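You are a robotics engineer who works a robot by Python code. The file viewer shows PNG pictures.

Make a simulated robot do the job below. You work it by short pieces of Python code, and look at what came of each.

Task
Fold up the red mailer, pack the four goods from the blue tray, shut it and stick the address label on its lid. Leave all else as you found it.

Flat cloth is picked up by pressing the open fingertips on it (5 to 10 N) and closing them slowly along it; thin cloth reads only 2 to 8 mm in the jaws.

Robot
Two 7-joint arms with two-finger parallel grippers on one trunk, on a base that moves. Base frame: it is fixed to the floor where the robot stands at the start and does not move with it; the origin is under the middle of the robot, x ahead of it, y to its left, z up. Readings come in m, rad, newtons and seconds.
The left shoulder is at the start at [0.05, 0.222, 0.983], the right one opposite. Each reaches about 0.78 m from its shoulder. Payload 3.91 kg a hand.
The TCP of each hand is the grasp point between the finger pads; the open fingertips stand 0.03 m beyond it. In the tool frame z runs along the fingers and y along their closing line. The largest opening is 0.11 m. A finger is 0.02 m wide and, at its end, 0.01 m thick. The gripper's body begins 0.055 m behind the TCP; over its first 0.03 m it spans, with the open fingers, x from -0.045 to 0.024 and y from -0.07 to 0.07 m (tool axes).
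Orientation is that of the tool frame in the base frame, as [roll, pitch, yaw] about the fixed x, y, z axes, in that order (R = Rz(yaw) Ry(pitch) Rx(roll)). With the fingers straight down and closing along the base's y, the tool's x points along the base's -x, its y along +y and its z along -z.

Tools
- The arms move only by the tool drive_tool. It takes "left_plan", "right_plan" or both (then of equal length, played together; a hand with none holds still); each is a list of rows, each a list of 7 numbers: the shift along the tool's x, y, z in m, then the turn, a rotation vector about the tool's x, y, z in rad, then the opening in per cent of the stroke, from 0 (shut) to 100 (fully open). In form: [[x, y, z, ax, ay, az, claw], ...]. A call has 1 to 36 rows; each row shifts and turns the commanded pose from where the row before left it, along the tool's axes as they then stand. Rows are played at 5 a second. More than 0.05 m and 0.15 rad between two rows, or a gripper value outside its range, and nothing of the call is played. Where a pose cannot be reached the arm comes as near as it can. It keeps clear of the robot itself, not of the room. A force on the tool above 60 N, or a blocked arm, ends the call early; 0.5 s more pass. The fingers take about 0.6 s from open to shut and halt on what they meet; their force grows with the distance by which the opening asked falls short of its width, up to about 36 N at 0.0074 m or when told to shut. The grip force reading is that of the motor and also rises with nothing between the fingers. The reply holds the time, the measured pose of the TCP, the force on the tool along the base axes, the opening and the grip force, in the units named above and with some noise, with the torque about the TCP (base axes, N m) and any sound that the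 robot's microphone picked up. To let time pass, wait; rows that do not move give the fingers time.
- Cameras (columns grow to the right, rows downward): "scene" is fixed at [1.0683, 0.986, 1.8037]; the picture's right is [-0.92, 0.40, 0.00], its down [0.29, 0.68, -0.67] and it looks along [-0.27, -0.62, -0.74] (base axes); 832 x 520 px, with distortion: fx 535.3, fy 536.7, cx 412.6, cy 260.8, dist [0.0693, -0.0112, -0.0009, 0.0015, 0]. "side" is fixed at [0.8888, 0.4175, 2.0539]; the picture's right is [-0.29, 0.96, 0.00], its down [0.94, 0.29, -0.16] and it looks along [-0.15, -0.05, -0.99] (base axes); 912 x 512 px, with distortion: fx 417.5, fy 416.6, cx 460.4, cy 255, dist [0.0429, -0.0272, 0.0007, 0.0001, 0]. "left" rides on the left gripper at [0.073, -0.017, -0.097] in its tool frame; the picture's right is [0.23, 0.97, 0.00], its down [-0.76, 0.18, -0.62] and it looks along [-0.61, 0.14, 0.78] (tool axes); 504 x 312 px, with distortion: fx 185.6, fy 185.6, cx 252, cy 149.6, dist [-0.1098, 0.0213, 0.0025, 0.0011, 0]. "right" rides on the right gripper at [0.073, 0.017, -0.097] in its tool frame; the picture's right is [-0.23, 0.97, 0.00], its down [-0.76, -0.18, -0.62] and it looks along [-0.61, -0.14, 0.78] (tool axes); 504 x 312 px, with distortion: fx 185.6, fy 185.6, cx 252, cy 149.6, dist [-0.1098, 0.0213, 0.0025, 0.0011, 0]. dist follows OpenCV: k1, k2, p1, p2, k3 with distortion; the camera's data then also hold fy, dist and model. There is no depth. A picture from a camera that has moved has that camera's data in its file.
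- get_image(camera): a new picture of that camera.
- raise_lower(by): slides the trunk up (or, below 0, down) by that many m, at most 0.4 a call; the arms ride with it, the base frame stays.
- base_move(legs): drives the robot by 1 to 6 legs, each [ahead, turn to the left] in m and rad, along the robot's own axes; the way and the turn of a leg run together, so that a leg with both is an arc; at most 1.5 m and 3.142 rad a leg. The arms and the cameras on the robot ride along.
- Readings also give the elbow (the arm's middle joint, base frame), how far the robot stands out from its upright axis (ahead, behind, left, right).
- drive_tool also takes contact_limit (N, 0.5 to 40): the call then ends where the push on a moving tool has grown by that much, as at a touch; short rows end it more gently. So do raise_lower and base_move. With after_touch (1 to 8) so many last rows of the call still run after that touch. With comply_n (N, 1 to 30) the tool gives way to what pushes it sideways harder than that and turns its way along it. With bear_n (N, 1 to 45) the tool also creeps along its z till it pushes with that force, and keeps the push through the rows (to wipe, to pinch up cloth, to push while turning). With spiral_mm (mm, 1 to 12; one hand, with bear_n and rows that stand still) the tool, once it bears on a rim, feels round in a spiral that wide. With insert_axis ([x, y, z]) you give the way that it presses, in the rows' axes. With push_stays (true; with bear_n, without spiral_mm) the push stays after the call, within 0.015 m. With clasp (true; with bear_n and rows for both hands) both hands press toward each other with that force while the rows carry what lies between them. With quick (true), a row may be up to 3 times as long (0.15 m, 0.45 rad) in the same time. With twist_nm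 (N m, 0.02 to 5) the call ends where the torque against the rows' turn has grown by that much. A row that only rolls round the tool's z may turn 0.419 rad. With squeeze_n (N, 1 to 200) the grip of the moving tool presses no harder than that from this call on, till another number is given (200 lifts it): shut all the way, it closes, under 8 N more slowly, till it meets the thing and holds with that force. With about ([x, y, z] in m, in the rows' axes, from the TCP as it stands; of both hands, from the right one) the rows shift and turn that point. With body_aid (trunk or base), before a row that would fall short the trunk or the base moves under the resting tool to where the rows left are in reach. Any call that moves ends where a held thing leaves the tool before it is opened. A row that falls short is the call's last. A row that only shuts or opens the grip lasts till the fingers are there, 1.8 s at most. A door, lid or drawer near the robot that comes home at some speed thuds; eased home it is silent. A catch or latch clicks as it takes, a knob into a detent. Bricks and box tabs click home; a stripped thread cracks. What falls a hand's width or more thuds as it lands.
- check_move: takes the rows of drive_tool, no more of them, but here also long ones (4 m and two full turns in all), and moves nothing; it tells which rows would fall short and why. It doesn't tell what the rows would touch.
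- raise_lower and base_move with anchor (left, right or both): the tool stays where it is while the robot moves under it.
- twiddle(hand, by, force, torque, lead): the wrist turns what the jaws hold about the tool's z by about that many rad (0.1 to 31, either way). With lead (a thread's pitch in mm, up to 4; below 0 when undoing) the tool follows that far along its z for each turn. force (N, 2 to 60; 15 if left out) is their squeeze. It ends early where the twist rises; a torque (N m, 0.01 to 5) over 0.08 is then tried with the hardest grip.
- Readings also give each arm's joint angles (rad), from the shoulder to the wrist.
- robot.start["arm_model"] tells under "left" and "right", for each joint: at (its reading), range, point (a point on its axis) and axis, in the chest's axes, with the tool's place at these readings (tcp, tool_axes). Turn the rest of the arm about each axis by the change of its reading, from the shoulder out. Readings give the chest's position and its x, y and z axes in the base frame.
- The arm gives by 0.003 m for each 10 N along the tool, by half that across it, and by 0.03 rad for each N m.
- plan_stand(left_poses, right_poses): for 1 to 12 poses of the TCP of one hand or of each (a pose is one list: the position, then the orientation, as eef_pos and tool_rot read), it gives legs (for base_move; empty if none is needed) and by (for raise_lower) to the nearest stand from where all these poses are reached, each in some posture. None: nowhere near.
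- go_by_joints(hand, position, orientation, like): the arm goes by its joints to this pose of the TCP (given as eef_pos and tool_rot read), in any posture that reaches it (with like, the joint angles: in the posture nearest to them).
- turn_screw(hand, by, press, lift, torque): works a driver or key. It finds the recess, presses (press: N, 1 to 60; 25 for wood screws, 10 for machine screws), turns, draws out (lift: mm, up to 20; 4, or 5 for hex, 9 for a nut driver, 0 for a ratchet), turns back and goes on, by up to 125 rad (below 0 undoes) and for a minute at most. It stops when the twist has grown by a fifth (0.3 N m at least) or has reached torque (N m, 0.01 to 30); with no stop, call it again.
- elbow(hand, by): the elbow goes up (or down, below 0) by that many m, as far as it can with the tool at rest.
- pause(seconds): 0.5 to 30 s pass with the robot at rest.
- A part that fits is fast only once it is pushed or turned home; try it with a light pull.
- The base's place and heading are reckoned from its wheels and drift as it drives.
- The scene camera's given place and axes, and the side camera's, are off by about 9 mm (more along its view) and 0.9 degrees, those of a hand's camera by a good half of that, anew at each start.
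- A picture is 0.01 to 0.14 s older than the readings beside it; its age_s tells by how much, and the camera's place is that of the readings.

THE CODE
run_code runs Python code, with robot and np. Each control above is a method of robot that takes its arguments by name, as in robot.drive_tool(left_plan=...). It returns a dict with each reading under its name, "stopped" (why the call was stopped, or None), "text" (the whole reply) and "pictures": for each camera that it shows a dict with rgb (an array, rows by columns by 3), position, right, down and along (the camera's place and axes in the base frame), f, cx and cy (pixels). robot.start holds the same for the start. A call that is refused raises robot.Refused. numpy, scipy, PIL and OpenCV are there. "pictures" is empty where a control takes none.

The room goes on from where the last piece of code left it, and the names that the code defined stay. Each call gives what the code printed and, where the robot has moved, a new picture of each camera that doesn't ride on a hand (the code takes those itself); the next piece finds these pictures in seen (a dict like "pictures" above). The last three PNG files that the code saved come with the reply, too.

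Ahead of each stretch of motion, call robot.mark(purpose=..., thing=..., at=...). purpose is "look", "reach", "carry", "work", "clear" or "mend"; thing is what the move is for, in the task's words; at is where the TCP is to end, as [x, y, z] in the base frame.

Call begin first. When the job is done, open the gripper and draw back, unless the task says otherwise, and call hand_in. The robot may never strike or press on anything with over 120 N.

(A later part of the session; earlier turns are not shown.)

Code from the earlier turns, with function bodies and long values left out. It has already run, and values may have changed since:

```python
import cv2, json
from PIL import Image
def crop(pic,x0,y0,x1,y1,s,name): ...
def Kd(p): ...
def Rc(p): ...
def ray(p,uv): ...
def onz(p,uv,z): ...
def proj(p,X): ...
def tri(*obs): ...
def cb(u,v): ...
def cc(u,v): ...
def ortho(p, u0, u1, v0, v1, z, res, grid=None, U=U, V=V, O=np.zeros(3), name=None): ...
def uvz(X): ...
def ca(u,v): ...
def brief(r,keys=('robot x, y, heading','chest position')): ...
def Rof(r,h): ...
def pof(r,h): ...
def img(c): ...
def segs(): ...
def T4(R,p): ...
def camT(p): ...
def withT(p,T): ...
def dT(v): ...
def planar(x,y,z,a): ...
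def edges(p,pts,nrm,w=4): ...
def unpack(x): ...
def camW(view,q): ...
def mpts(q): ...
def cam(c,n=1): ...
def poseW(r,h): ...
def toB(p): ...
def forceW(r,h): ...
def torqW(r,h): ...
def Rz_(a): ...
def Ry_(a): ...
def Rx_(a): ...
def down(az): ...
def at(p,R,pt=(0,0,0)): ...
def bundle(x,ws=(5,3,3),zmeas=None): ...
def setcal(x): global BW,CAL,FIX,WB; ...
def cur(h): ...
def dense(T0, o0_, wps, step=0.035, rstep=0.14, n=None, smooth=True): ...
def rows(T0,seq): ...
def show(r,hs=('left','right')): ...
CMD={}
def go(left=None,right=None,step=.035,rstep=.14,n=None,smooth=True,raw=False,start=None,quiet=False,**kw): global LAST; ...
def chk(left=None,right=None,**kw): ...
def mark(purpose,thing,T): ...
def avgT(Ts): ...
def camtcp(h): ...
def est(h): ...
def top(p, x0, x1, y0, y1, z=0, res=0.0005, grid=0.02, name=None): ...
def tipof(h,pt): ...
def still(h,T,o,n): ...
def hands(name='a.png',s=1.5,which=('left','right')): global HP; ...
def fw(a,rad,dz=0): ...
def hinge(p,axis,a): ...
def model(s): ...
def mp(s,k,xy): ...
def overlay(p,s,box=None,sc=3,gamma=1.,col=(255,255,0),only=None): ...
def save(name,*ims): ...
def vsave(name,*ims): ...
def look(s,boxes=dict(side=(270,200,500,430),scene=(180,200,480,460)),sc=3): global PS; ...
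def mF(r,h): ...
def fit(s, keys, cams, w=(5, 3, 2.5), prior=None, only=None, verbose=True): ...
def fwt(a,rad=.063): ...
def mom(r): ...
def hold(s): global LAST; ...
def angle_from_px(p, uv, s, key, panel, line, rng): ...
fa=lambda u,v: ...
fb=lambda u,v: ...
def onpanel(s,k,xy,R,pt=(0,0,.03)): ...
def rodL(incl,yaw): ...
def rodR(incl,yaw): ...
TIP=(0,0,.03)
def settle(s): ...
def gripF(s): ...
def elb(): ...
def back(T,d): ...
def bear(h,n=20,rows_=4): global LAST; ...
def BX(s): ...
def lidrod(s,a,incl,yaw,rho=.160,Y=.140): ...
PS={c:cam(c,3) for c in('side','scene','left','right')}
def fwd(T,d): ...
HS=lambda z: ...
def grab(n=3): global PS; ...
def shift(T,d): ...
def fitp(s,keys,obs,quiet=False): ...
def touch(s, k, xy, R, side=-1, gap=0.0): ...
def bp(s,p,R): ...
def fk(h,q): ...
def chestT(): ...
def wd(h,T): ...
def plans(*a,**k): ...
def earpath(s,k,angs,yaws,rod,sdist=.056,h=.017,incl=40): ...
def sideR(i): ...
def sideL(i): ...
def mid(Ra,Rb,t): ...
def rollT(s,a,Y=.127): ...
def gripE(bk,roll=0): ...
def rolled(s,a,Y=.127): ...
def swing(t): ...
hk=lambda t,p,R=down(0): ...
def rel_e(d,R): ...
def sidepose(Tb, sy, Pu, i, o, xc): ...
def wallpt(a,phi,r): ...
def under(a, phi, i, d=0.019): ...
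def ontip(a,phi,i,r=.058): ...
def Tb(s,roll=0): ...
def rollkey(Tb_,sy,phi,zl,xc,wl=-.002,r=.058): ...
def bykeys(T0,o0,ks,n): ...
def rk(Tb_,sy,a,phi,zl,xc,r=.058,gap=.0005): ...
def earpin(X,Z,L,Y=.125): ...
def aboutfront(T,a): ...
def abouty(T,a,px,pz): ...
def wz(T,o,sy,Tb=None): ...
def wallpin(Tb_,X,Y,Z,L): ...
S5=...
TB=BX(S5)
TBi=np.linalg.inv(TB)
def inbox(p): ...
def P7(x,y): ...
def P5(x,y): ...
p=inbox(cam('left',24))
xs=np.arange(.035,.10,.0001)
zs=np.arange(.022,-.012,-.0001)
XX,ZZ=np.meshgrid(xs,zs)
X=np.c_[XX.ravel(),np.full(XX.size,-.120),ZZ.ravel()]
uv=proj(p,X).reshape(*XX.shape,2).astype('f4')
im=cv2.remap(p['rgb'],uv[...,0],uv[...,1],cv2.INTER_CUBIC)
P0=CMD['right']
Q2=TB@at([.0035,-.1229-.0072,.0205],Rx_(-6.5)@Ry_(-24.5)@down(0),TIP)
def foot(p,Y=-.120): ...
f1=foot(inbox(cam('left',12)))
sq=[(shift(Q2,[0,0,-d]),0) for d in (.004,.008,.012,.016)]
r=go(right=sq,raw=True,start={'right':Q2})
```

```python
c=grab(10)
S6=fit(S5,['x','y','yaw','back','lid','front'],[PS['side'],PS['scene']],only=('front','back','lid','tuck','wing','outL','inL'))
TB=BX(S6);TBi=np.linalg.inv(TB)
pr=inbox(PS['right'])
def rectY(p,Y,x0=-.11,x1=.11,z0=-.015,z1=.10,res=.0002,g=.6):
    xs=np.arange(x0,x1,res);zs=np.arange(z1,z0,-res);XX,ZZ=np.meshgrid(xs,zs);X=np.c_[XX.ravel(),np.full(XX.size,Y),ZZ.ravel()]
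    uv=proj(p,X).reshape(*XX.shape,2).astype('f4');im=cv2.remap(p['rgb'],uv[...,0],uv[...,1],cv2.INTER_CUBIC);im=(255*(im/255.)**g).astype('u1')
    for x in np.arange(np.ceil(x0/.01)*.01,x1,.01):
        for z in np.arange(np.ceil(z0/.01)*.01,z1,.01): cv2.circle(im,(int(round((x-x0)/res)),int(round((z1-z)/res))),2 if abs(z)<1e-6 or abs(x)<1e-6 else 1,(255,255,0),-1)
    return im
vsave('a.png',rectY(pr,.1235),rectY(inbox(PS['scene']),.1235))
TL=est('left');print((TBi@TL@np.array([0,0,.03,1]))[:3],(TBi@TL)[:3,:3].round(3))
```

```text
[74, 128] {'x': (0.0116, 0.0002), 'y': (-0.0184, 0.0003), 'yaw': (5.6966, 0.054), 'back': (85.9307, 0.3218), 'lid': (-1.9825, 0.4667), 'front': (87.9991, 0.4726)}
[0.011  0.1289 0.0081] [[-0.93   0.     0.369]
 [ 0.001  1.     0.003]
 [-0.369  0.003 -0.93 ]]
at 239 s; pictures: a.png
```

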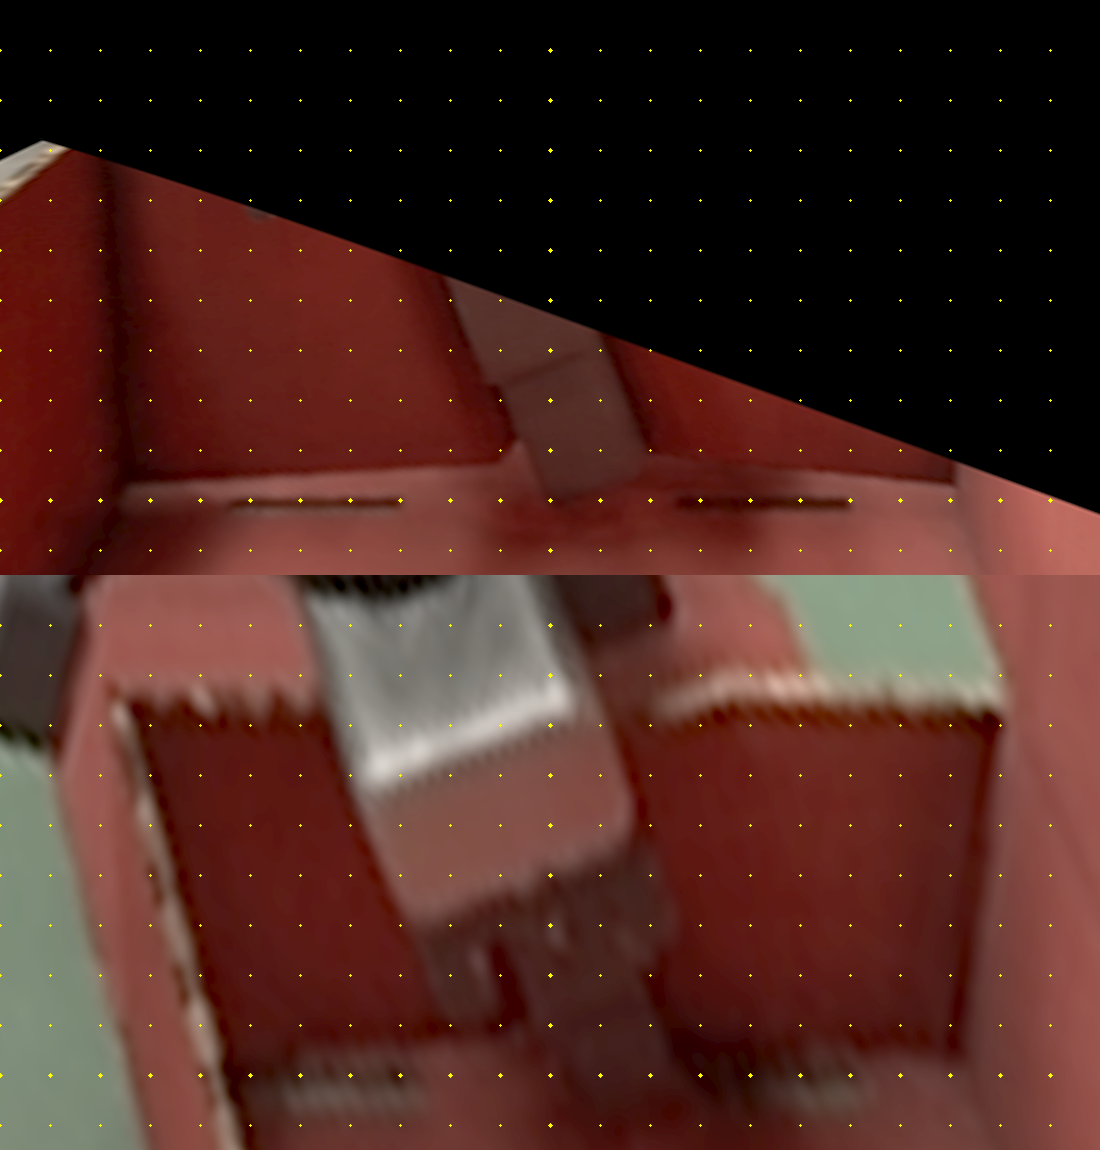

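```python
TL=est('left');yl=(TBi@TL@np.array([0,0,.03,1]))[1]
G3=earpin(.0125,.0195,29,yl)
mark('mend','left ears of the red mailer',G3)
r=go(left=[(TL,.009)]+dense(TL,.009,[(G3,.009)],n=2)+[(G3,0)],raw=True,start={'left':TL})
P0=CMD['right']
Q3=TB@at([.0035,-.1232-.003,.022],Rx_(-3)@Ry_(-24.5)@down(0),TIP)
r=go(right=[(shift(P0,[0,0,.016]),0),(Q3,0)],raw=True,start={'right':P0},squeeze_n=9)
sq=[(shift(abouty(G3,a,-.039,.033),[0,0,-dz]),0) for a,dz in((2,.001),(4.5,.002),(7,.003),(9,.003))]
mark('work','front and back walls of the red mailer',sq[-1][0])
r=go(left=sq,raw=True,start={'left':G3})
print('right F',forceW(r,'right'),(TBi@cur('left')@np.array([0,0,.03,1]))[:3])
c=grab(6)
vsave('a.png',rectY(inbox(PS['right']),.1235),foot(inbox(PS['left'])))
```

```text
t 241.3 stopped: None {"left joints allow a turn about the tool's z of": [2.094, -5.061], 'stops so far': '1, the hardest at 62 N'}
  left p [-0.0018  0.1096  0.0463] z [ 0.487  0.049 -0.872] F [ 0.4 -2.7 -0.4] M [0.02 0.03 0.03] op 0.0026 36.3 q [ 1.39  0.7  -1.87  2.24 -2.46  1.44 -1.34] 
   err left [ 1.5107 -0.1315  0.52  ] mm 0.3 deg; rows 4
t 242.1 stopped: None {"right joints allow a turn about the tool's z of": [2.269, -5.061], 'stops so far': '1, the hardest at 62 N'}
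  right p [ 0.0137 -0.142   0.0472] z [ 0.42  -0.004 -0.907] F [0.1 4.1 0.9] M [0.39 0.5  0.06] op 0.0103 6.9 q [ 1.72  0.6  -2.17  2.17 -2.25  1.14  1.7 ] 
   err right [-1.3573  1.4182 -2.1028] mm 0.89 deg; rows 2
t 243.2 stopped: None {"left joints allow a turn about the tool's z of": [1.92, -5.236], 'stops so far': '1, the hardest at 62 N'}
  left p [-0.0004  0.108   0.0429] z [ 0.36   0.029 -0.933] F [-1.3 -1.4 13.2] M [ 0.04 -0.33 -0.11] op 0.0027 35.6 q [ 1.4   0.7  -1.83  2.17 -2.27  1.37 -1.44] 
   err left [ 1.3707 -1.8031  6.058 ] mm 1.22 deg; rows 4
right F [1.0481 5.6596 0.    ] [0.0115 0.1268 0.0149]
at 243 s; pictures: scene, side, a.png
```

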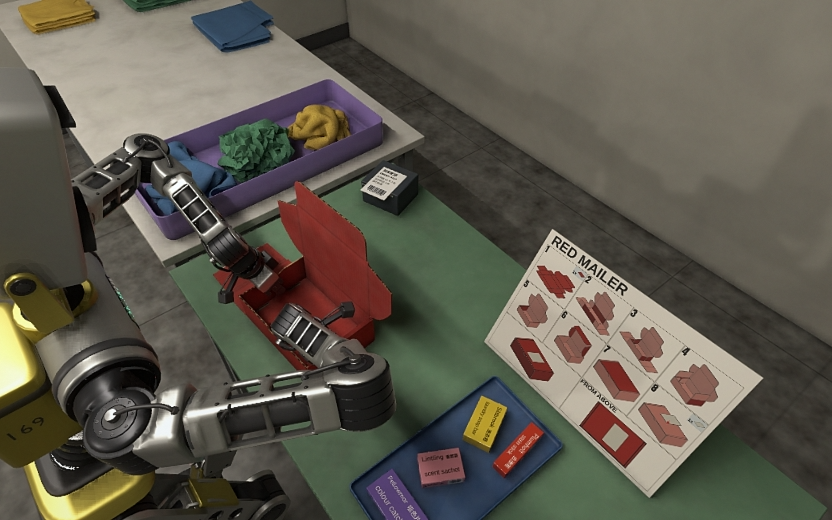

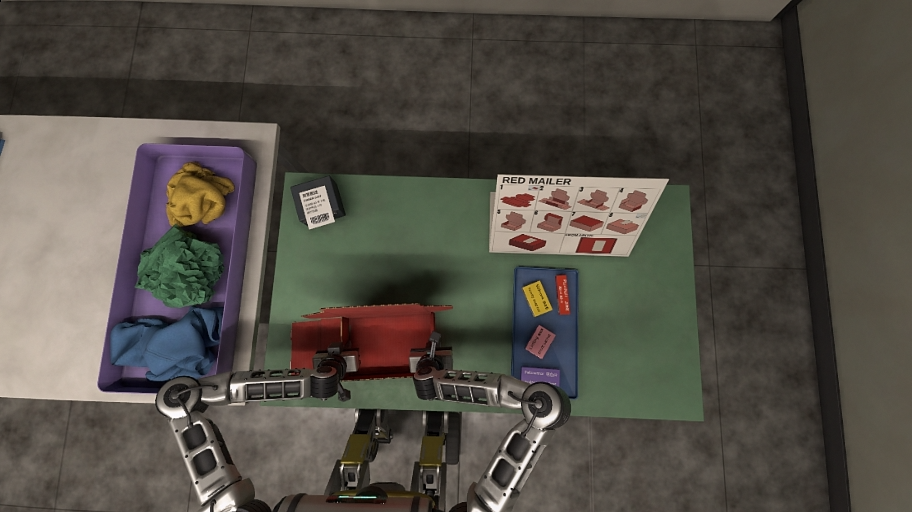

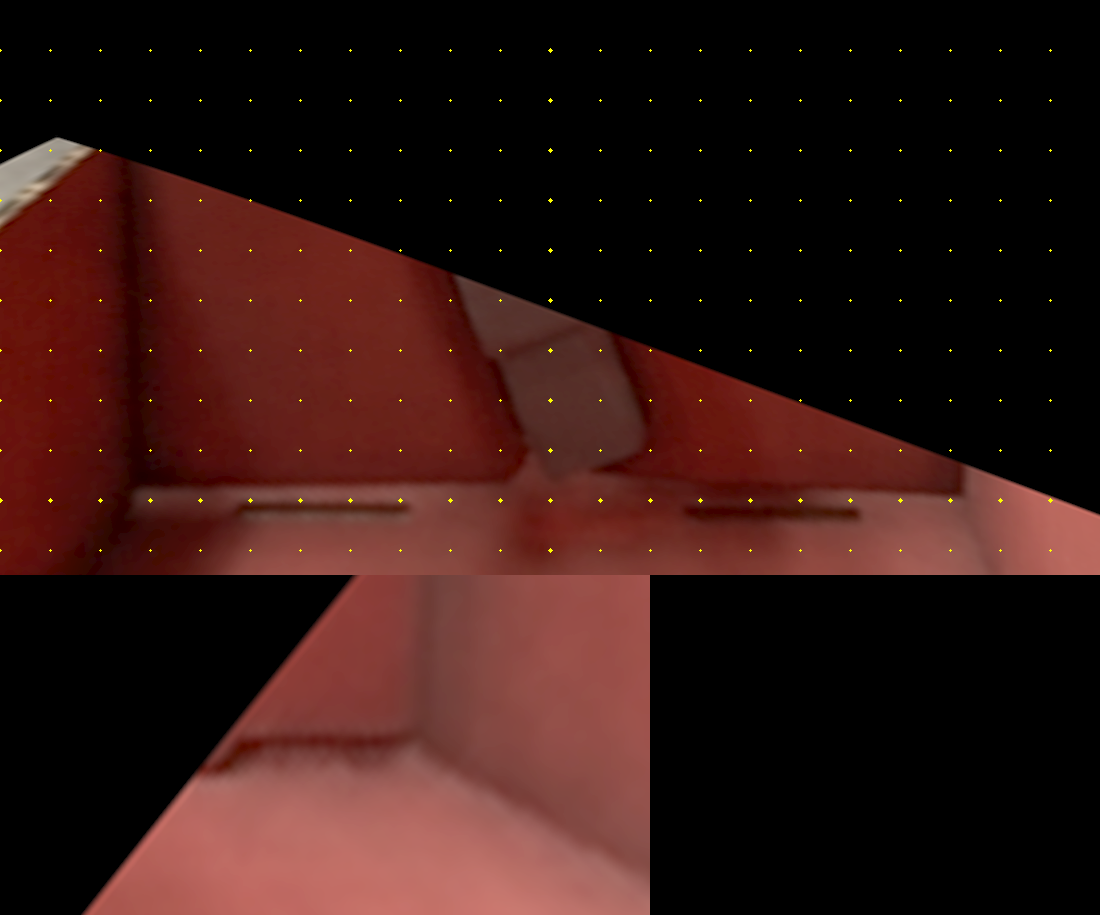

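```python
mark('work','right inner wall tabs of the red mailer',shift(Q3,[0,0,-.005]))
sq=[(shift(Q3,[0,0,-d]),0) for d in (.005,.010,.014,.018,.020)]
r=go(right=sq,raw=True,start={'right':Q3})
print('left F',forceW(r,'left'));print((TBi@cur('right')@np.array([0,0,.03,1]))[:3])
c=grab(6)
vsave('a.png',rectY(inbox(PS['right']),.1235),foot(inbox(PS['left'])))
```

```text
t 244.4 stopped: None {"right joints allow a turn about the tool's z of": [2.094, -5.061], 'heard': 'click, click', 'stops so far': '1, the hardest at 62 N'}
  right p [ 0.0128 -0.1438  0.0422] z [ 0.403 -0.    -0.915] F [-3.  -8.2 35.4] M [0.37 1.57 0.06] op 0.011 8.9 q [ 1.7   0.6  -2.16  2.14 -2.24  1.12  1.69] 
   err right [-2.2758 -0.3835 12.8972] mm 1.52 deg; rows 5
left F [ 0.757  -2.4672 12.6   ]
[ 0.0008 -0.1261  0.0147]
at 244 s; pictures: scene, side, a.png
```

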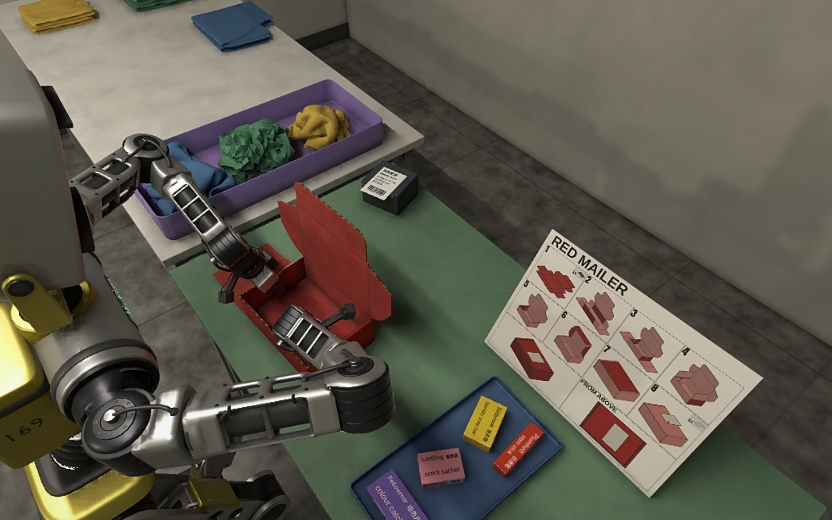

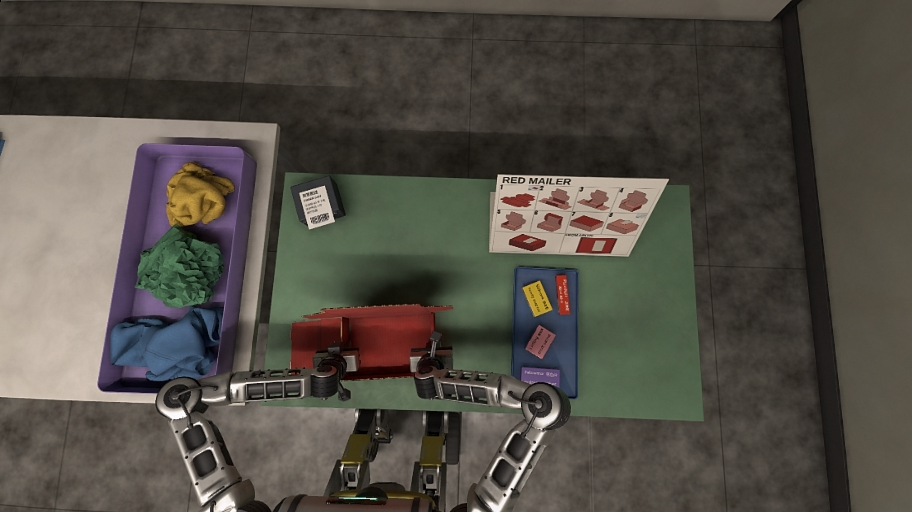

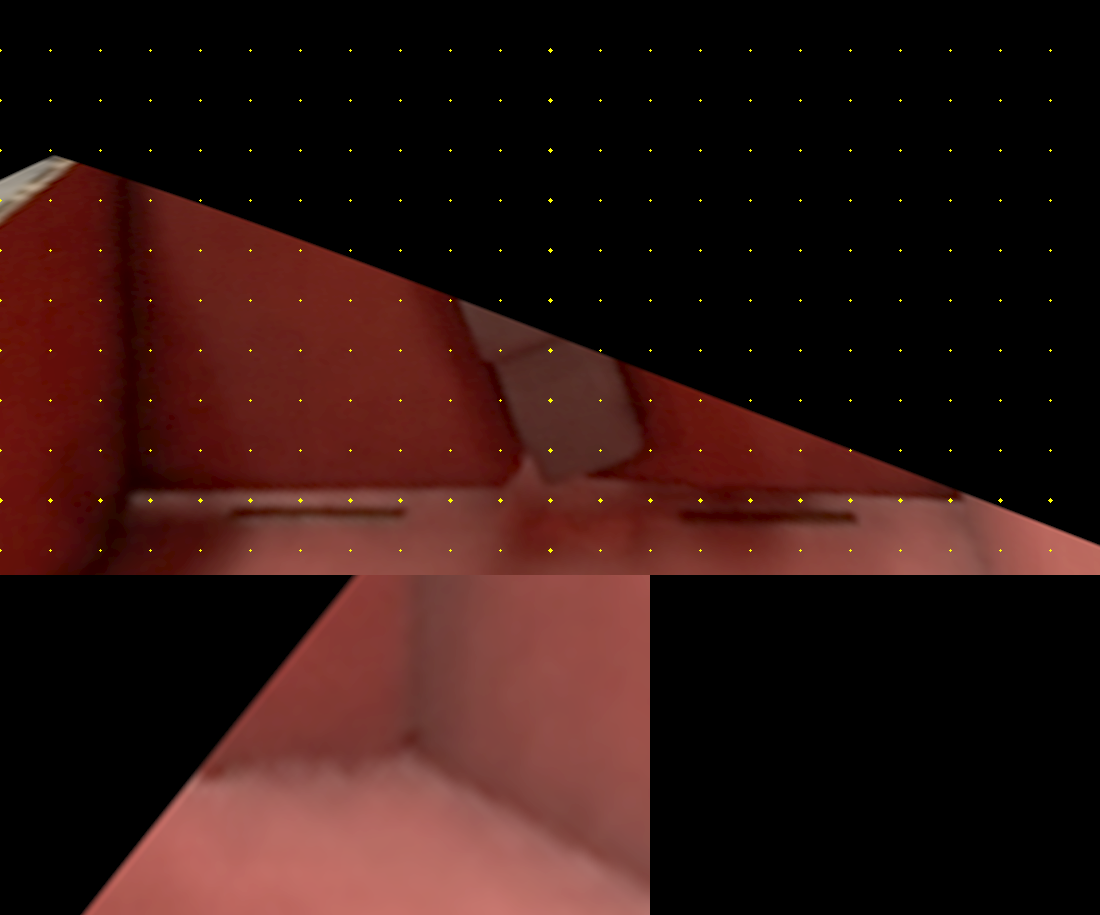

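```python
c=grab(6)
S7=fit(dict(S6,back=88.5,front=89),['x','y','yaw','back','lid','front','wingL'],[PS['side'],PS['scene']],w=(6,4,3,2.5),only=('front','back','lid','tuck','wing','outL','inL'))
TB=BX(S7);TBi=np.linalg.inv(TB)
TR=est('right');TL=est('left')
print('right top',(TBi@TR@np.array([0,0,-.042,1]))[:3],'tip',(TBi@TR@np.array([0,0,.03,1]))[:3],'left tip',(TBi@TL@np.array([0,0,.03,1]))[:3])
HB=.1275
def wallpt(a,phi,r):
    u=lambda t:np.array([np.sin(np.radians(t)),np.cos(np.radians(t))])
    psi=a-90+phi;P=np.array([0,.0013])+.078*u(a-90)+.007*u(a-90+phi/2)+r*u(psi);n=u(psi-90);return P+.0013*n,n,psi
def under(a,phi,i,d=.019):
    P,n,psi=wallpt(a,phi,.077);t=np.radians(i);return P+d*np.array([np.cos(t),-np.sin(t)])-.01*np.array([np.sin(t),np.cos(t)])
LL=25
def Lp(Tb_,Pu,i,o,xc=-.004,L=LL):
    e=np.array([np.sin(np.radians(i)),np.cos(np.radians(i))]);c=np.array(Pu)-o/2*e
    return Tb_@at([xc,HB-c[0],c[1]],Rx_(-(90-i))@Ry_(-L)@down(180),(.008,0,.03)),o
def Lk(Tb_,a,phi,zl,r=.055,gap=.0005):
    wl=-(zl-.0013)*np.tan(np.radians(90-a))-.0013/np.sin(np.radians(a))-gap
    Pu=wallpt(a,phi,r)[0];d=Pu-np.array([wl,zl]);i=np.degrees(np.arctan2(d[0],d[1]))
    return Lp(Tb_,ontip(a,phi,i,r),i,float(np.linalg.norm(d)))
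def tipT(a): 
    H=T4(Rx_(a),[0,0,0]);p=np.array([0,-.1287,0]);H[:3,3]=p-H[:3,:3]@p;return TB@H@TBi
TBt=tipT(10)@TB
LA=[Lp(TBt,under(0,0,42)+[-.032,.03],48,0),Lp(TBt,under(0,0,42)+[-.026,-.008],42,0),Lp(TBt,under(0,0,42)+[-.002,-.008],42,0)]
LB=[Lp(TB,under(26,0,50),50,0),Lp(TB,ontip(45,0,45),45,0),Lp(TB,ontip(62,0,43),43,.02),Lp(TB,ontip(78,0,43),43,.045),Lp(TB,ontip(90,0,43),43,.07),Lp(TB,ontip(90,45,43),43,.08),Lk(TB,84,100,.04),Lk(TB,87,159,.028),Lk(TB,90,180,.02)]
for T,o in LA+LB: print('tip',(T@np.array([0,0,.03,1]))[:3],'corner',(T@np.array([.024,.06,-.055,1]))[:3],'cam',(T@np.array([.10,-.017,-.1,1]))[:3],round(wd('left',T),3))
print('gray table edge',onz(PS['side'],(262,290),0),onz(PS['side'],(246,404),0),'bin',onz(PS['side'],(232,385),.09),onz(PS['side'],(243,280),.09))
up=[(back(TL,.08),.012)]
chk(left=up+LA+LB,start={'left':TL})
```

```text
[38, 125] {'x': (0.0106, 0.0002), 'y': (-0.0204, 0.0003), 'yaw': (4.7054, 0.0694), 'back': (89.4442, 0.4431), 'lid': (-2.006, 0.5731), 'front': (90.0834, 0.5243), 'wingL': (5.1779, 0.7184)}
right top [-0.025  -0.1219  0.0804] tip [ 0.004  -0.1242  0.0145] left tip [0.0104 0.129  0.0152]
tip [-0.0114  0.2862  0.0895] corner [-0.0759  0.3675  0.1144] cam [-0.1585  0.2998  0.1625] 0.3
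tip [-0.0114  0.2872  0.0508] corner [-0.0762  0.3706  0.0666] cam [-0.1592  0.3083  0.1208] 0.326
tip [-0.0095  0.2637  0.0466] corner [-0.0742  0.3471  0.0624] cam [-0.1573  0.2847  0.1166] 0.315
tip [-0.0084  0.2502  0.0528] corner [-0.0732  0.3342  0.0654] cam [-0.1564  0.2737  0.1216] 0.311
tip [-0.0058  0.218   0.0968] corner [-0.0706  0.3027  0.1017] cam [-0.1542  0.2474  0.1623] 0.289
tip [-0.0037  0.1926  0.1175] corner [-0.0685  0.2774  0.1192] cam [-0.1523  0.2241  0.1815] 0.276
tip [-0.0013  0.1636  0.1251] corner [-0.0661  0.2484  0.1268] cam [-0.1499  0.1951  0.189 ] 0.263
tip [0.0006 0.1413 0.121 ] corner [-0.0643  0.2261  0.1227] cam [-0.1481  0.1728  0.185 ] 0.259
tip [0.0045 0.0939 0.1008] corner [-0.0604  0.1788  0.1025] cam [-0.1442  0.1255  0.1647] 0.26
tip [0.0051 0.0861 0.0634] corner [-0.0596  0.1688  0.0827] cam [-0.1425  0.1043  0.1347] 0.265
tip [0.0043 0.0958 0.0329] corner [-0.0586  0.1575  0.0931] cam [-0.14    0.0749  0.1098] 0.285
tip [0.0036 0.105  0.0253] corner [-0.0606  0.1814  0.0633] cam [-0.1427  0.107   0.1014] 0.275
gray table edge [0.1564 0.3701 0.    ] [-0.1658  0.3779  0.    ] bin [-0.1012  0.3777  0.09  ] [0.1768 0.3826 0.09  ]
24 rows: every row is in reach
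at 244 s; pictures: scene, side
```

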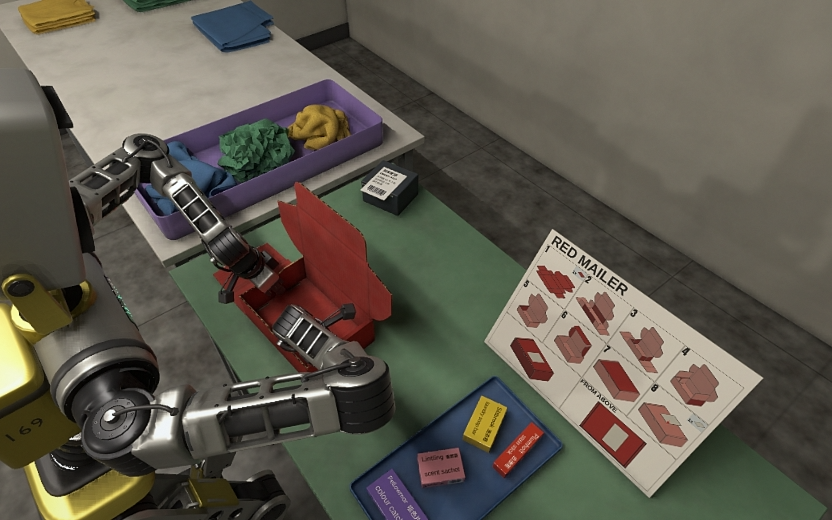

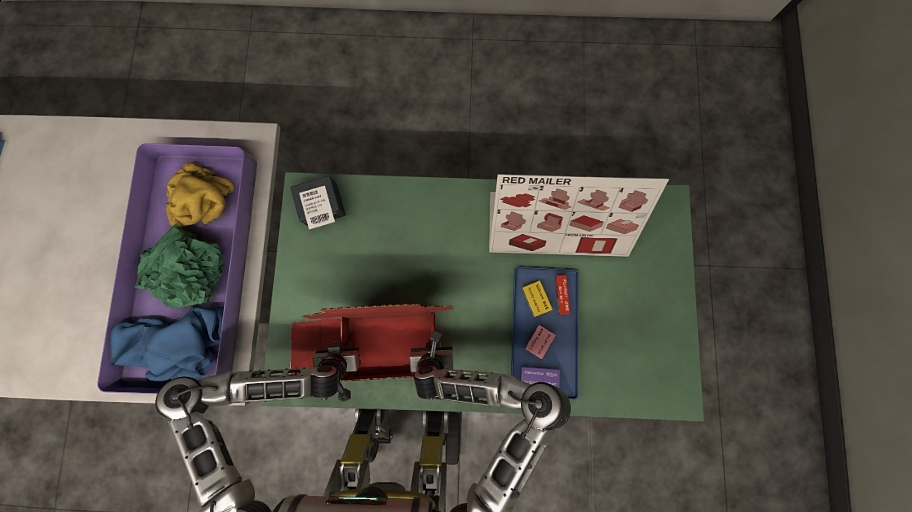

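```python
TB=shift(TB,TB[:3,1]*.0028);TBi=np.linalg.inv(TB);S7.update(x=TB[0,3],y=TB[1,3])
TBt=tipT(10)@TB
LA=[Lp(TBt,under(0,0,42)+[-.032,.035],48,0),Lp(TBt,under(0,0,42)+[-.026,-.008],42,0),Lp(TBt,under(0,0,42)+[-.002,-.008],42,0)]
N0=TB@at([.004,-.1245,.0152],Ry_(-24)@down(0),TIP)
L0=shift(TL,[0,0,.001])
sl=[(L0,.014)]+dense(L0,.014,[(shift(back(L0,.05),[.008,0,0]),.014),(shift(back(L0,.092),[.02,.003,0]),.012),(Lp(TB,[-.09,.112],68,0)[0],0),LA[0],LA[1]],n=12)
sr=[(N0,0)]*5+[(tipT(a)@N0,0) for a in(1.5,4,6.5,8.7,10)]+[(tipT(10)@N0,0)]*3
for T,o in sl: print((T@np.array([0,0,.03,1]))[:3],end=' ')
mark('reach','left side wall of the red mailer',LA[1][0])
r=go(left=sl,right=sr,raw=True,start={'left':CMD['left'],'right':CMD['right']},squeeze_n=200)
c=grab(4)
c0=(TBt@np.array([0,0,.0015,1]))[:3]
St=dict(S7,x=c0[0],y=c0[1],z=c0[2]-.0015,roll=10,outL=-2,earFL=87,earBL=87,back=88,front=88)
St=fit(St,['x','y','z','yaw','roll','outL'],[PS['side'],PS['scene'],PS['left']],w=(6,4,3,2.5),only=('front','lid','tuck','wing','outL','inL'))
print(mp(St,'inL',(0,.289)),(TBt@np.array([0,.2893,.0013,1]))[:3])
save('a.png',overlay(PS['scene'],St,(170,160,450,420),3),overlay(PS['left'],St,None,2,.7))
```

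```text
[0.0104 0.1089 0.0162] [0.0037 0.1076 0.043 ] [-0.0002  0.1075  0.0709] [-0.0021  0.1088  0.1003] [-0.0029  0.1168  0.1065] [-0.0033  0.1422  0.1107] [-0.0037  0.1747  0.1135] [-0.0045  0.2035  0.1152] [-0.0068  0.2342  0.113 ] [-0.0094  0.2653  0.1069] [-0.0113  0.2856  0.098 ] [-0.0116  0.2897  0.082 ] [-0.0117  0.29    0.0508] t 247.4 stopped: None {"left joints allow a turn about the tool's z of": [0.0, -5.934], "right joints allow a turn about the tool's z of": [2.443, -5.061], 'stops so far': '1, the hardest at 62 N'}
  left p [-0.021   0.3061  0.0707] z [ 0.469 -0.52  -0.714] F [ 1.2 -1.2 -1. ] M [-0.04  0.01  0.04] op 0.0 27.7 q [ 1.33  1.68 -1.81  2.09 -1.19  0.48 -2.91] 
  right p [ 0.0124 -0.1495  0.0434] z [ 0.4    0.179 -0.899] F [1.7 0.8 4.3] M [-0.14  0.35 -0.01] op 0.0087 35.9 q [ 1.68  0.77 -2.15  2.19 -2.31  0.93  1.68] 
   err left [ 4.7285  0.4355 -1.5583] mm 0.15 deg; rows 13
   err right [-0.6788  0.3479  0.6702] mm 1.02 deg; rows 13
[96, 95, 39] {'x': (0.0107, 0.0002), 'y': (-0.024, 0.0004), 'z': (0.0269, 0.0007), 'yaw': (3.9535, 0.0657), 'roll': (7.6825, 0.1444), 'outL': (1.2371, 0.4004)}
[-0.009   0.2612  0.0705] [-0.0128  0.2641  0.0739]
at 247 s; pictures: scene, side, a.png
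```

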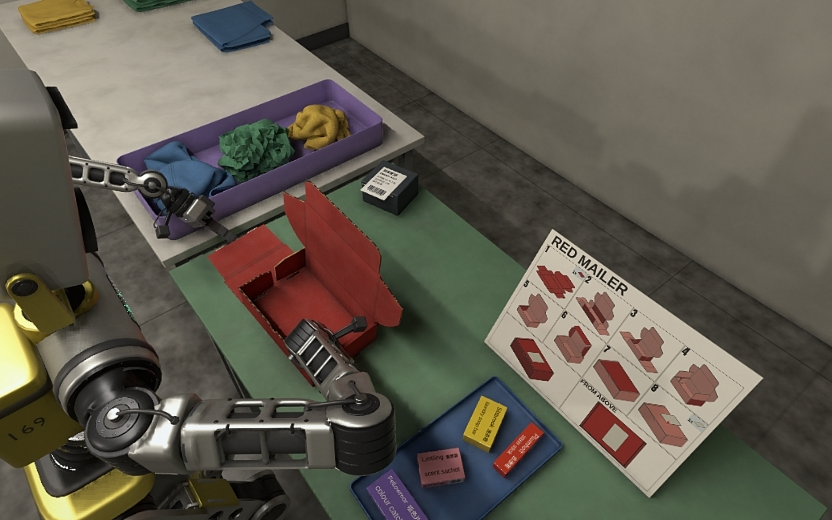

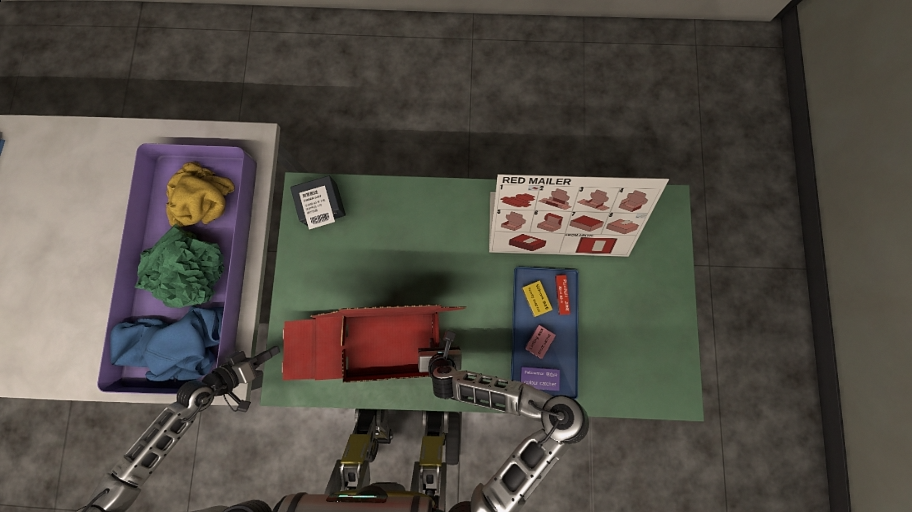

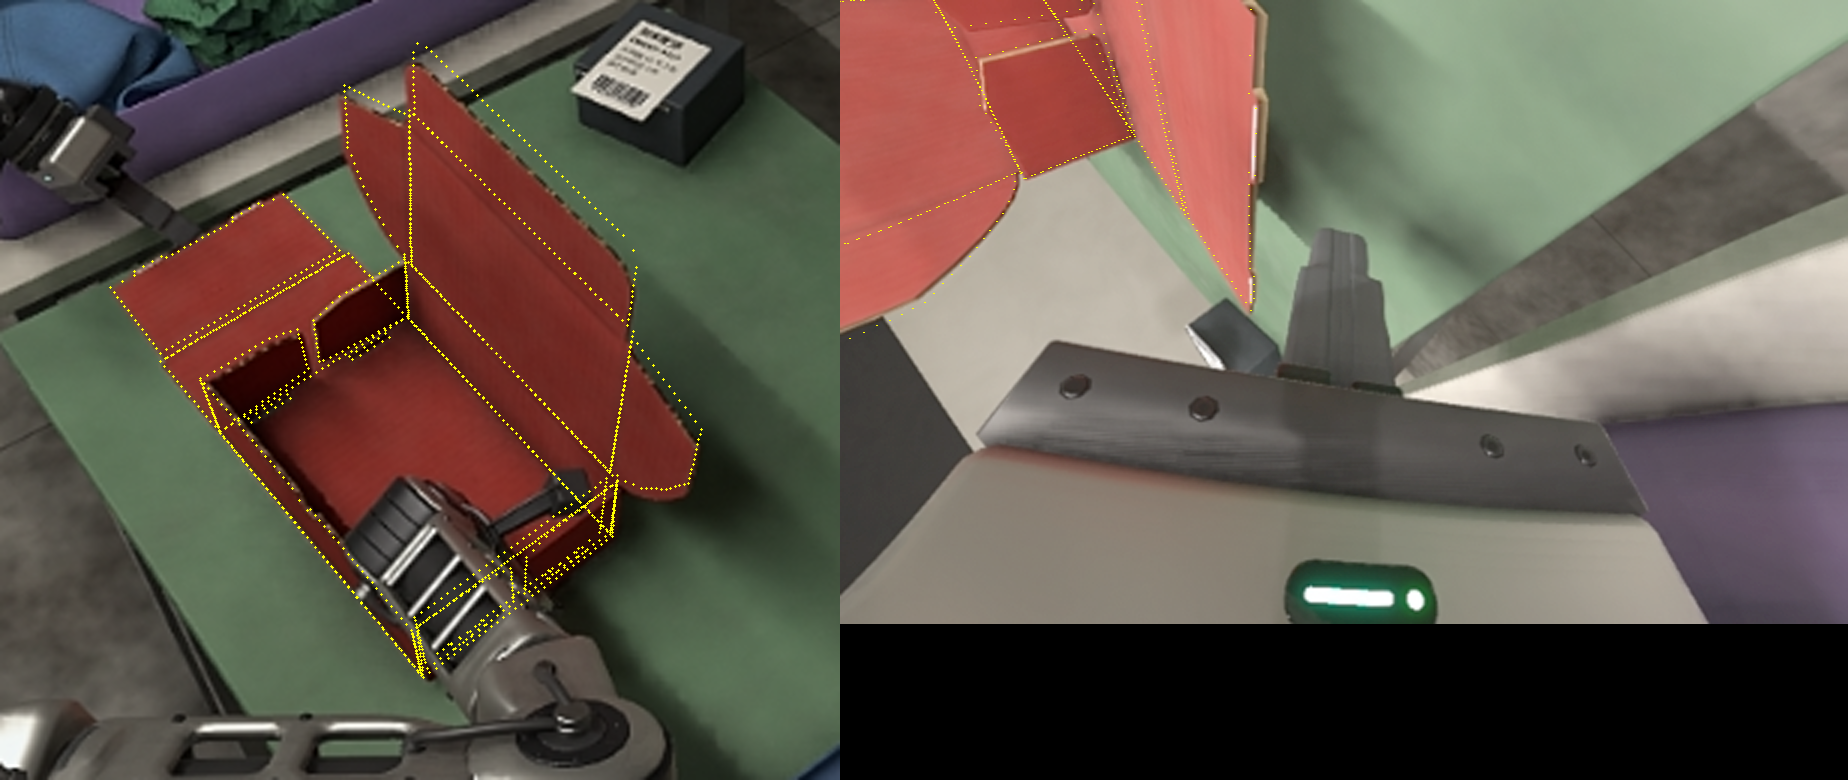

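```python
sl=[LA[2]];sr=[(tipT(10)@N0,0)]
for t in (.15,.4,.65,.87,1):
    i=42+8*t;sl.append(Lp(tipT(10*(1-t))@TB,under(27*t,0,i),i,0));sr.append((shift(tipT(10*(1-t))@N0,[0,0,-.002*t]),0))
ks=[Lp(TB,ontip(45,0,45),45,0),Lp(TB,ontip(62,0,43),43,.015),Lp(TB,ontip(78,0,43),43,.04),Lp(TB,ontip(90,0,43),43,.06),Lp(TB,ontip(90,25,43),43,.075),Lp(TB,ontip(90,50,43),43,.084),Lk(TB,89,72,.042,.057,.002),Lk(TB,86.5,86,.042,.056,.002),Lk(TB,84,97,.041,.055,.001)]
print([round(k[1],3) for k in ks])
s2=dense(sl[-1][0],0,ks,step=.016,rstep=.08)
sl+=s2;sr+=[sr[-1]]*len(s2)
mark('work','left side wall of the red mailer',ks[-1][0])
r=go(left=sl,right=sr,raw=True,start=dict(CMD))
c=grab(6)
S8=fit(dict(S7,outL=84,inL=97,earFL=90,earBL=90,back=88.5,front=88),['x','y','yaw','back','front'],[PS['side'],PS['scene']],w=(6,4,3,2.5),only=('front','back','lid','tuck','wing'))
save('a.png',overlay(PS['left'],S8,None,2,.7),overlay(PS['right'],S8,None,2,.7))
save('b.png',overlay(PS['side'],S8,(290,270,490,410),5,.7),overlay(PS['scene'],S8,(200,220,400,380),5,.7))
```

```text
[0, 0.015, 0.04, 0.06, 0.075, 0.084, 0.087, 0.079, 0.072]
t 252.2 stopped: None {"left joints allow a turn about the tool's z of": [2.269, -5.585], "right joints allow a turn about the tool's z of": [2.269, -5.061], 'stops so far': '1, the hardest at 62 N'}
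  left p [-0.009   0.1032  0.0879] z [ 0.464 -0.509 -0.725] F [-0.2 -0.2  2.7] M [-0.12  0.02 -0.02] op 0.0729 0.7 q [ 1.27  1.12 -1.72  2.35 -2.42  0.72 -1.39] 
  right p [ 0.0138 -0.1432  0.0431] z [ 0.403  0.024 -0.915] F [1.6 0.2 8.4] M [-0.08  0.81  0.01] op 0.0087 35.8 q [ 1.7   0.62 -2.16  2.16 -2.25  1.1   1.71] 
   err left [ 0.0826 -1.1775  0.6795] mm 0.32 deg; rows 22
   err right [ 1.393  -0.8292  2.4523] mm 0.93 deg; rows 22
[22, 99] {'x': (0.0118, 0.0002), 'y': (-0.0202, 0.0005), 'yaw': (4.1776, 0.0666), 'back': (89.78, 0.0616), 'front': (89.4497, 0.6219)}
at 252 s; pictures: scene, side, b.png
```

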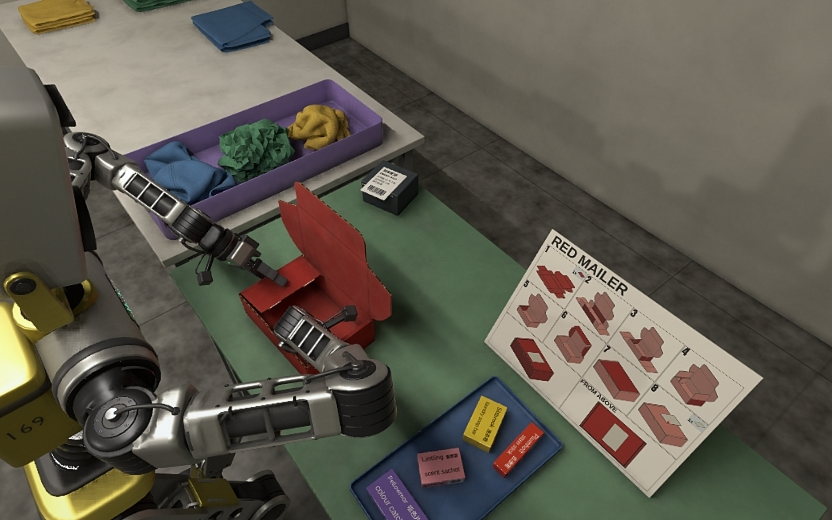

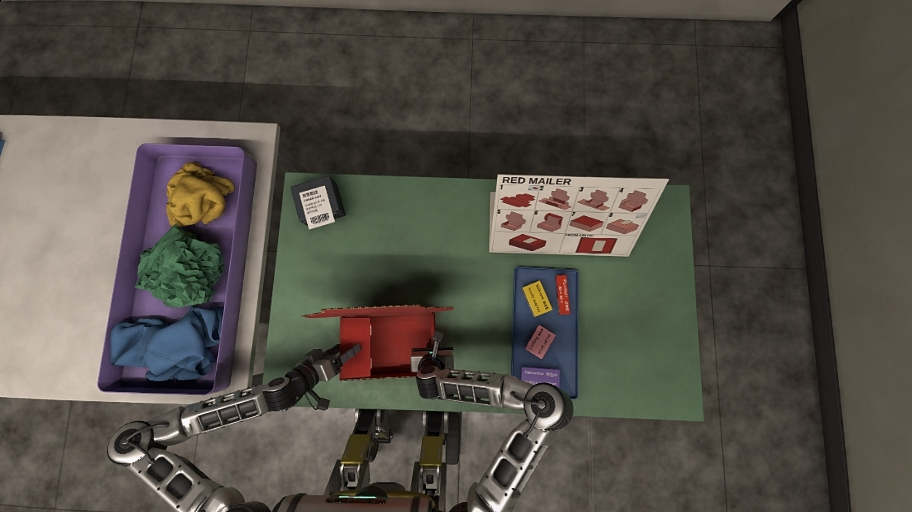

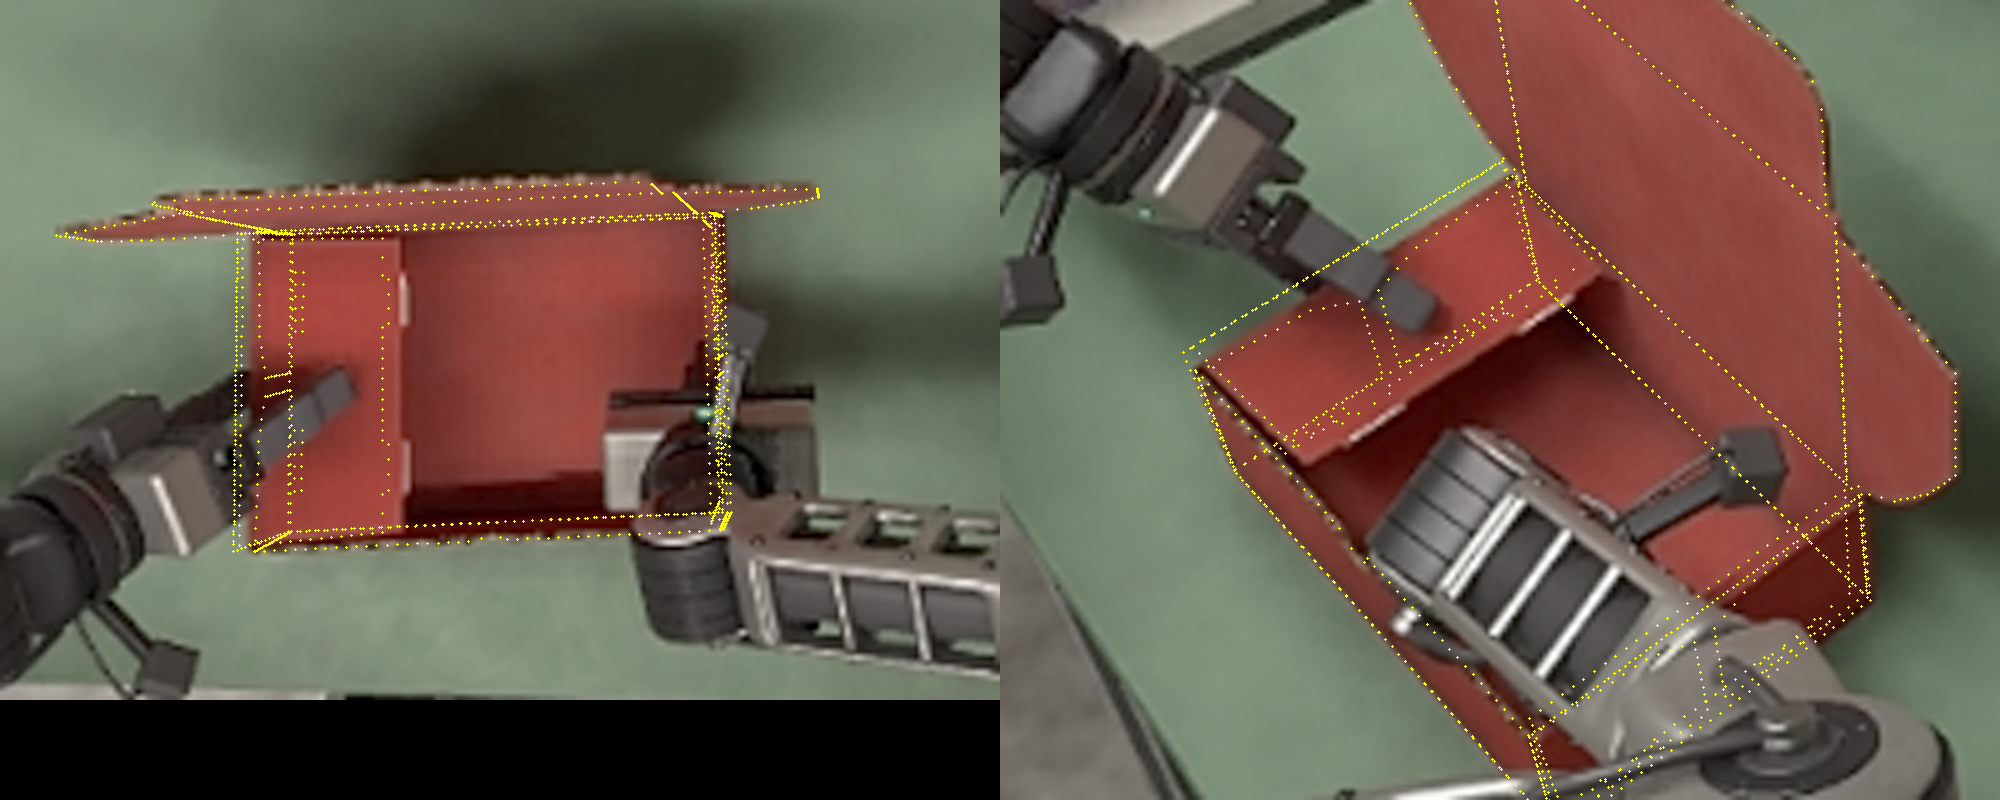

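```python
S8.update(outL=90,inL=92)
vsave('a.png',rectY(inbox(PS['right']),.1235))
save('b.png',overlay(PS['right'],S8,(0,60,160,312),4,.6,only=('earFL','earBL','slot','inL')),overlay(PS['left'],None,None,2,.7))
print(wz(est('left'),.0729,1))
```

```text
([(np.float64(0.003), np.float64(-0.0087), np.float64(0.0441)), (np.float64(0.0031), np.float64(0.0496), np.float64(0.0879))], 46.5)
at 252 s; pictures: a.png, b.png
```

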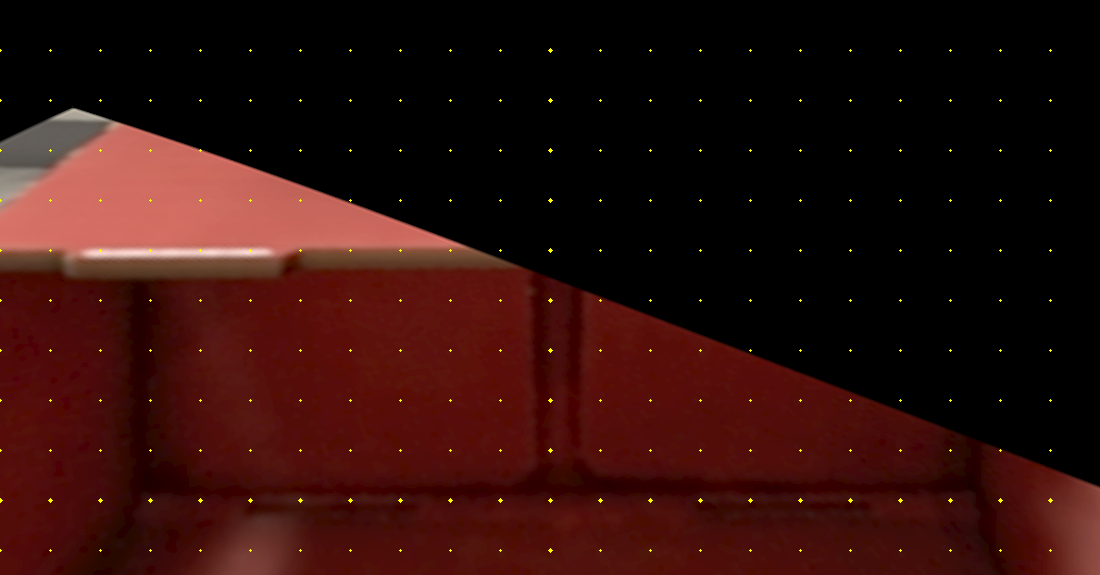

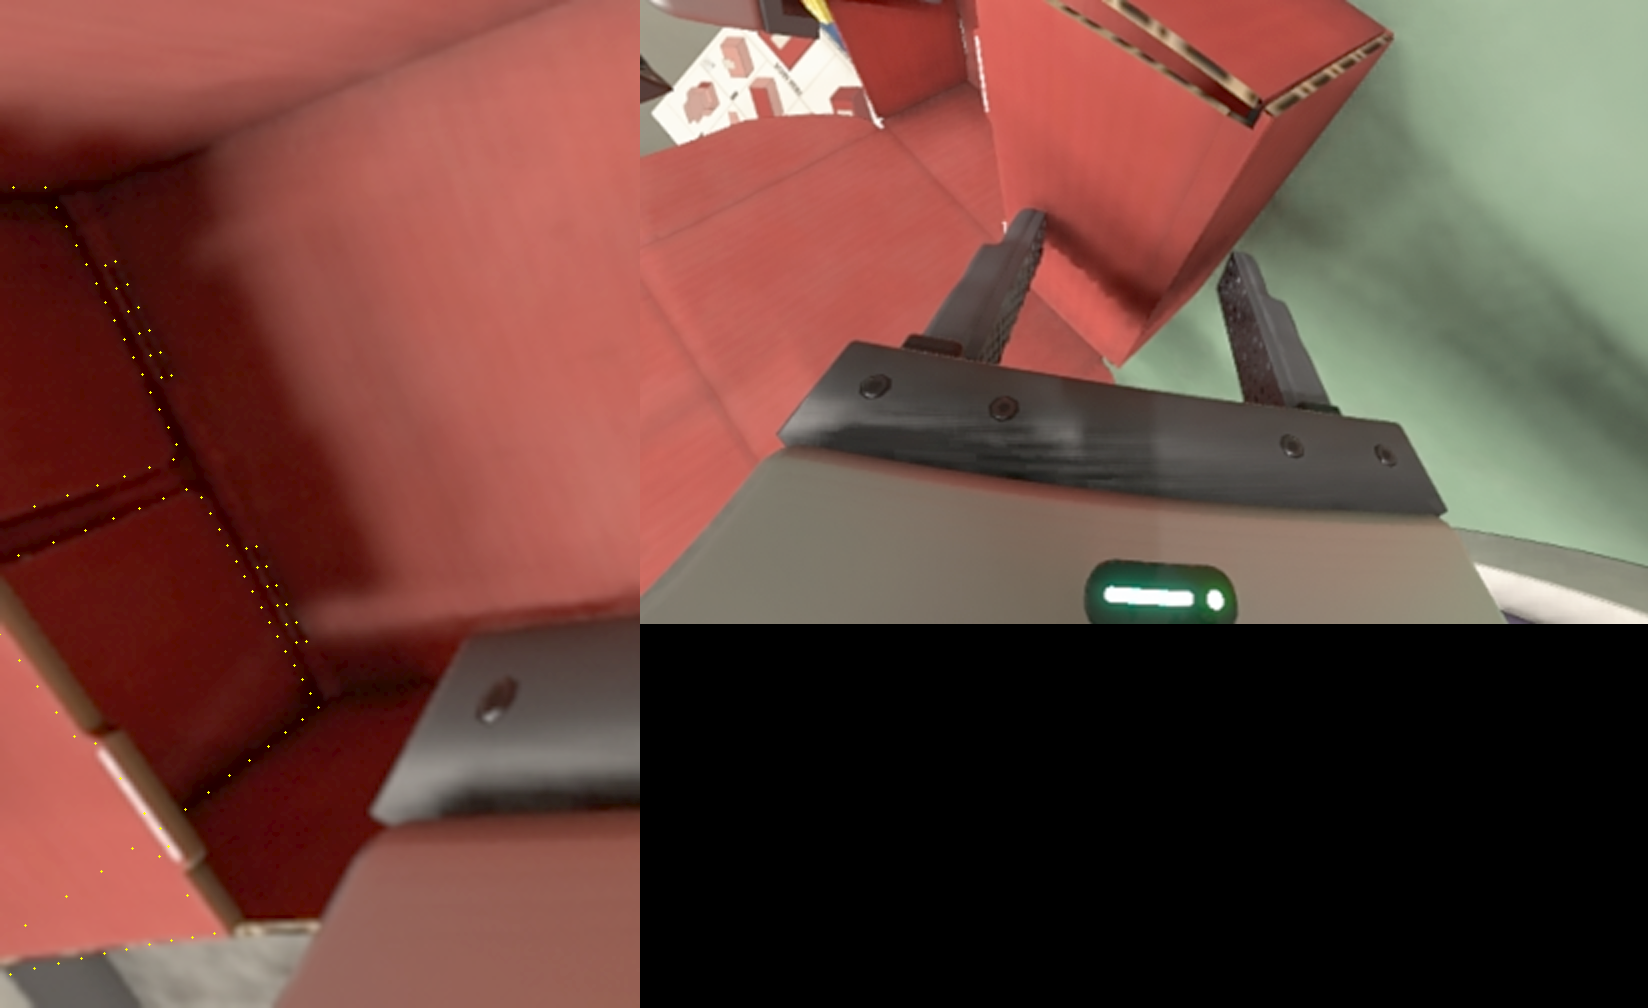

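```python
p=cam('left',10)
im=overlay(p,None,(220,0,390,190),6,1.);f=im.astype(float);im2=np.clip((f[...,0]-120)*2.5,0,255).astype('u1')
pb=inbox(p)
im3=im.copy()
for (y,z),col in(((.1275,.0793),(255,255,0)),((.1205,.0793),(0,255,255)),((.1275,.0863),(255,0,255)),((.1225,.0843),(0,255,0))):
    for x in np.arange(-.081,.08,.004):
        a=(proj(pb,[x,y,z])[0]-[220,0]+.5)*6;cv2.circle(im3,tuple(a.astype(int)),2,col,-1)
save('a.png',im3,np.dstack([im2]*3))
```

```text
at 252 s; pictures: none, as the robot has not moved
```

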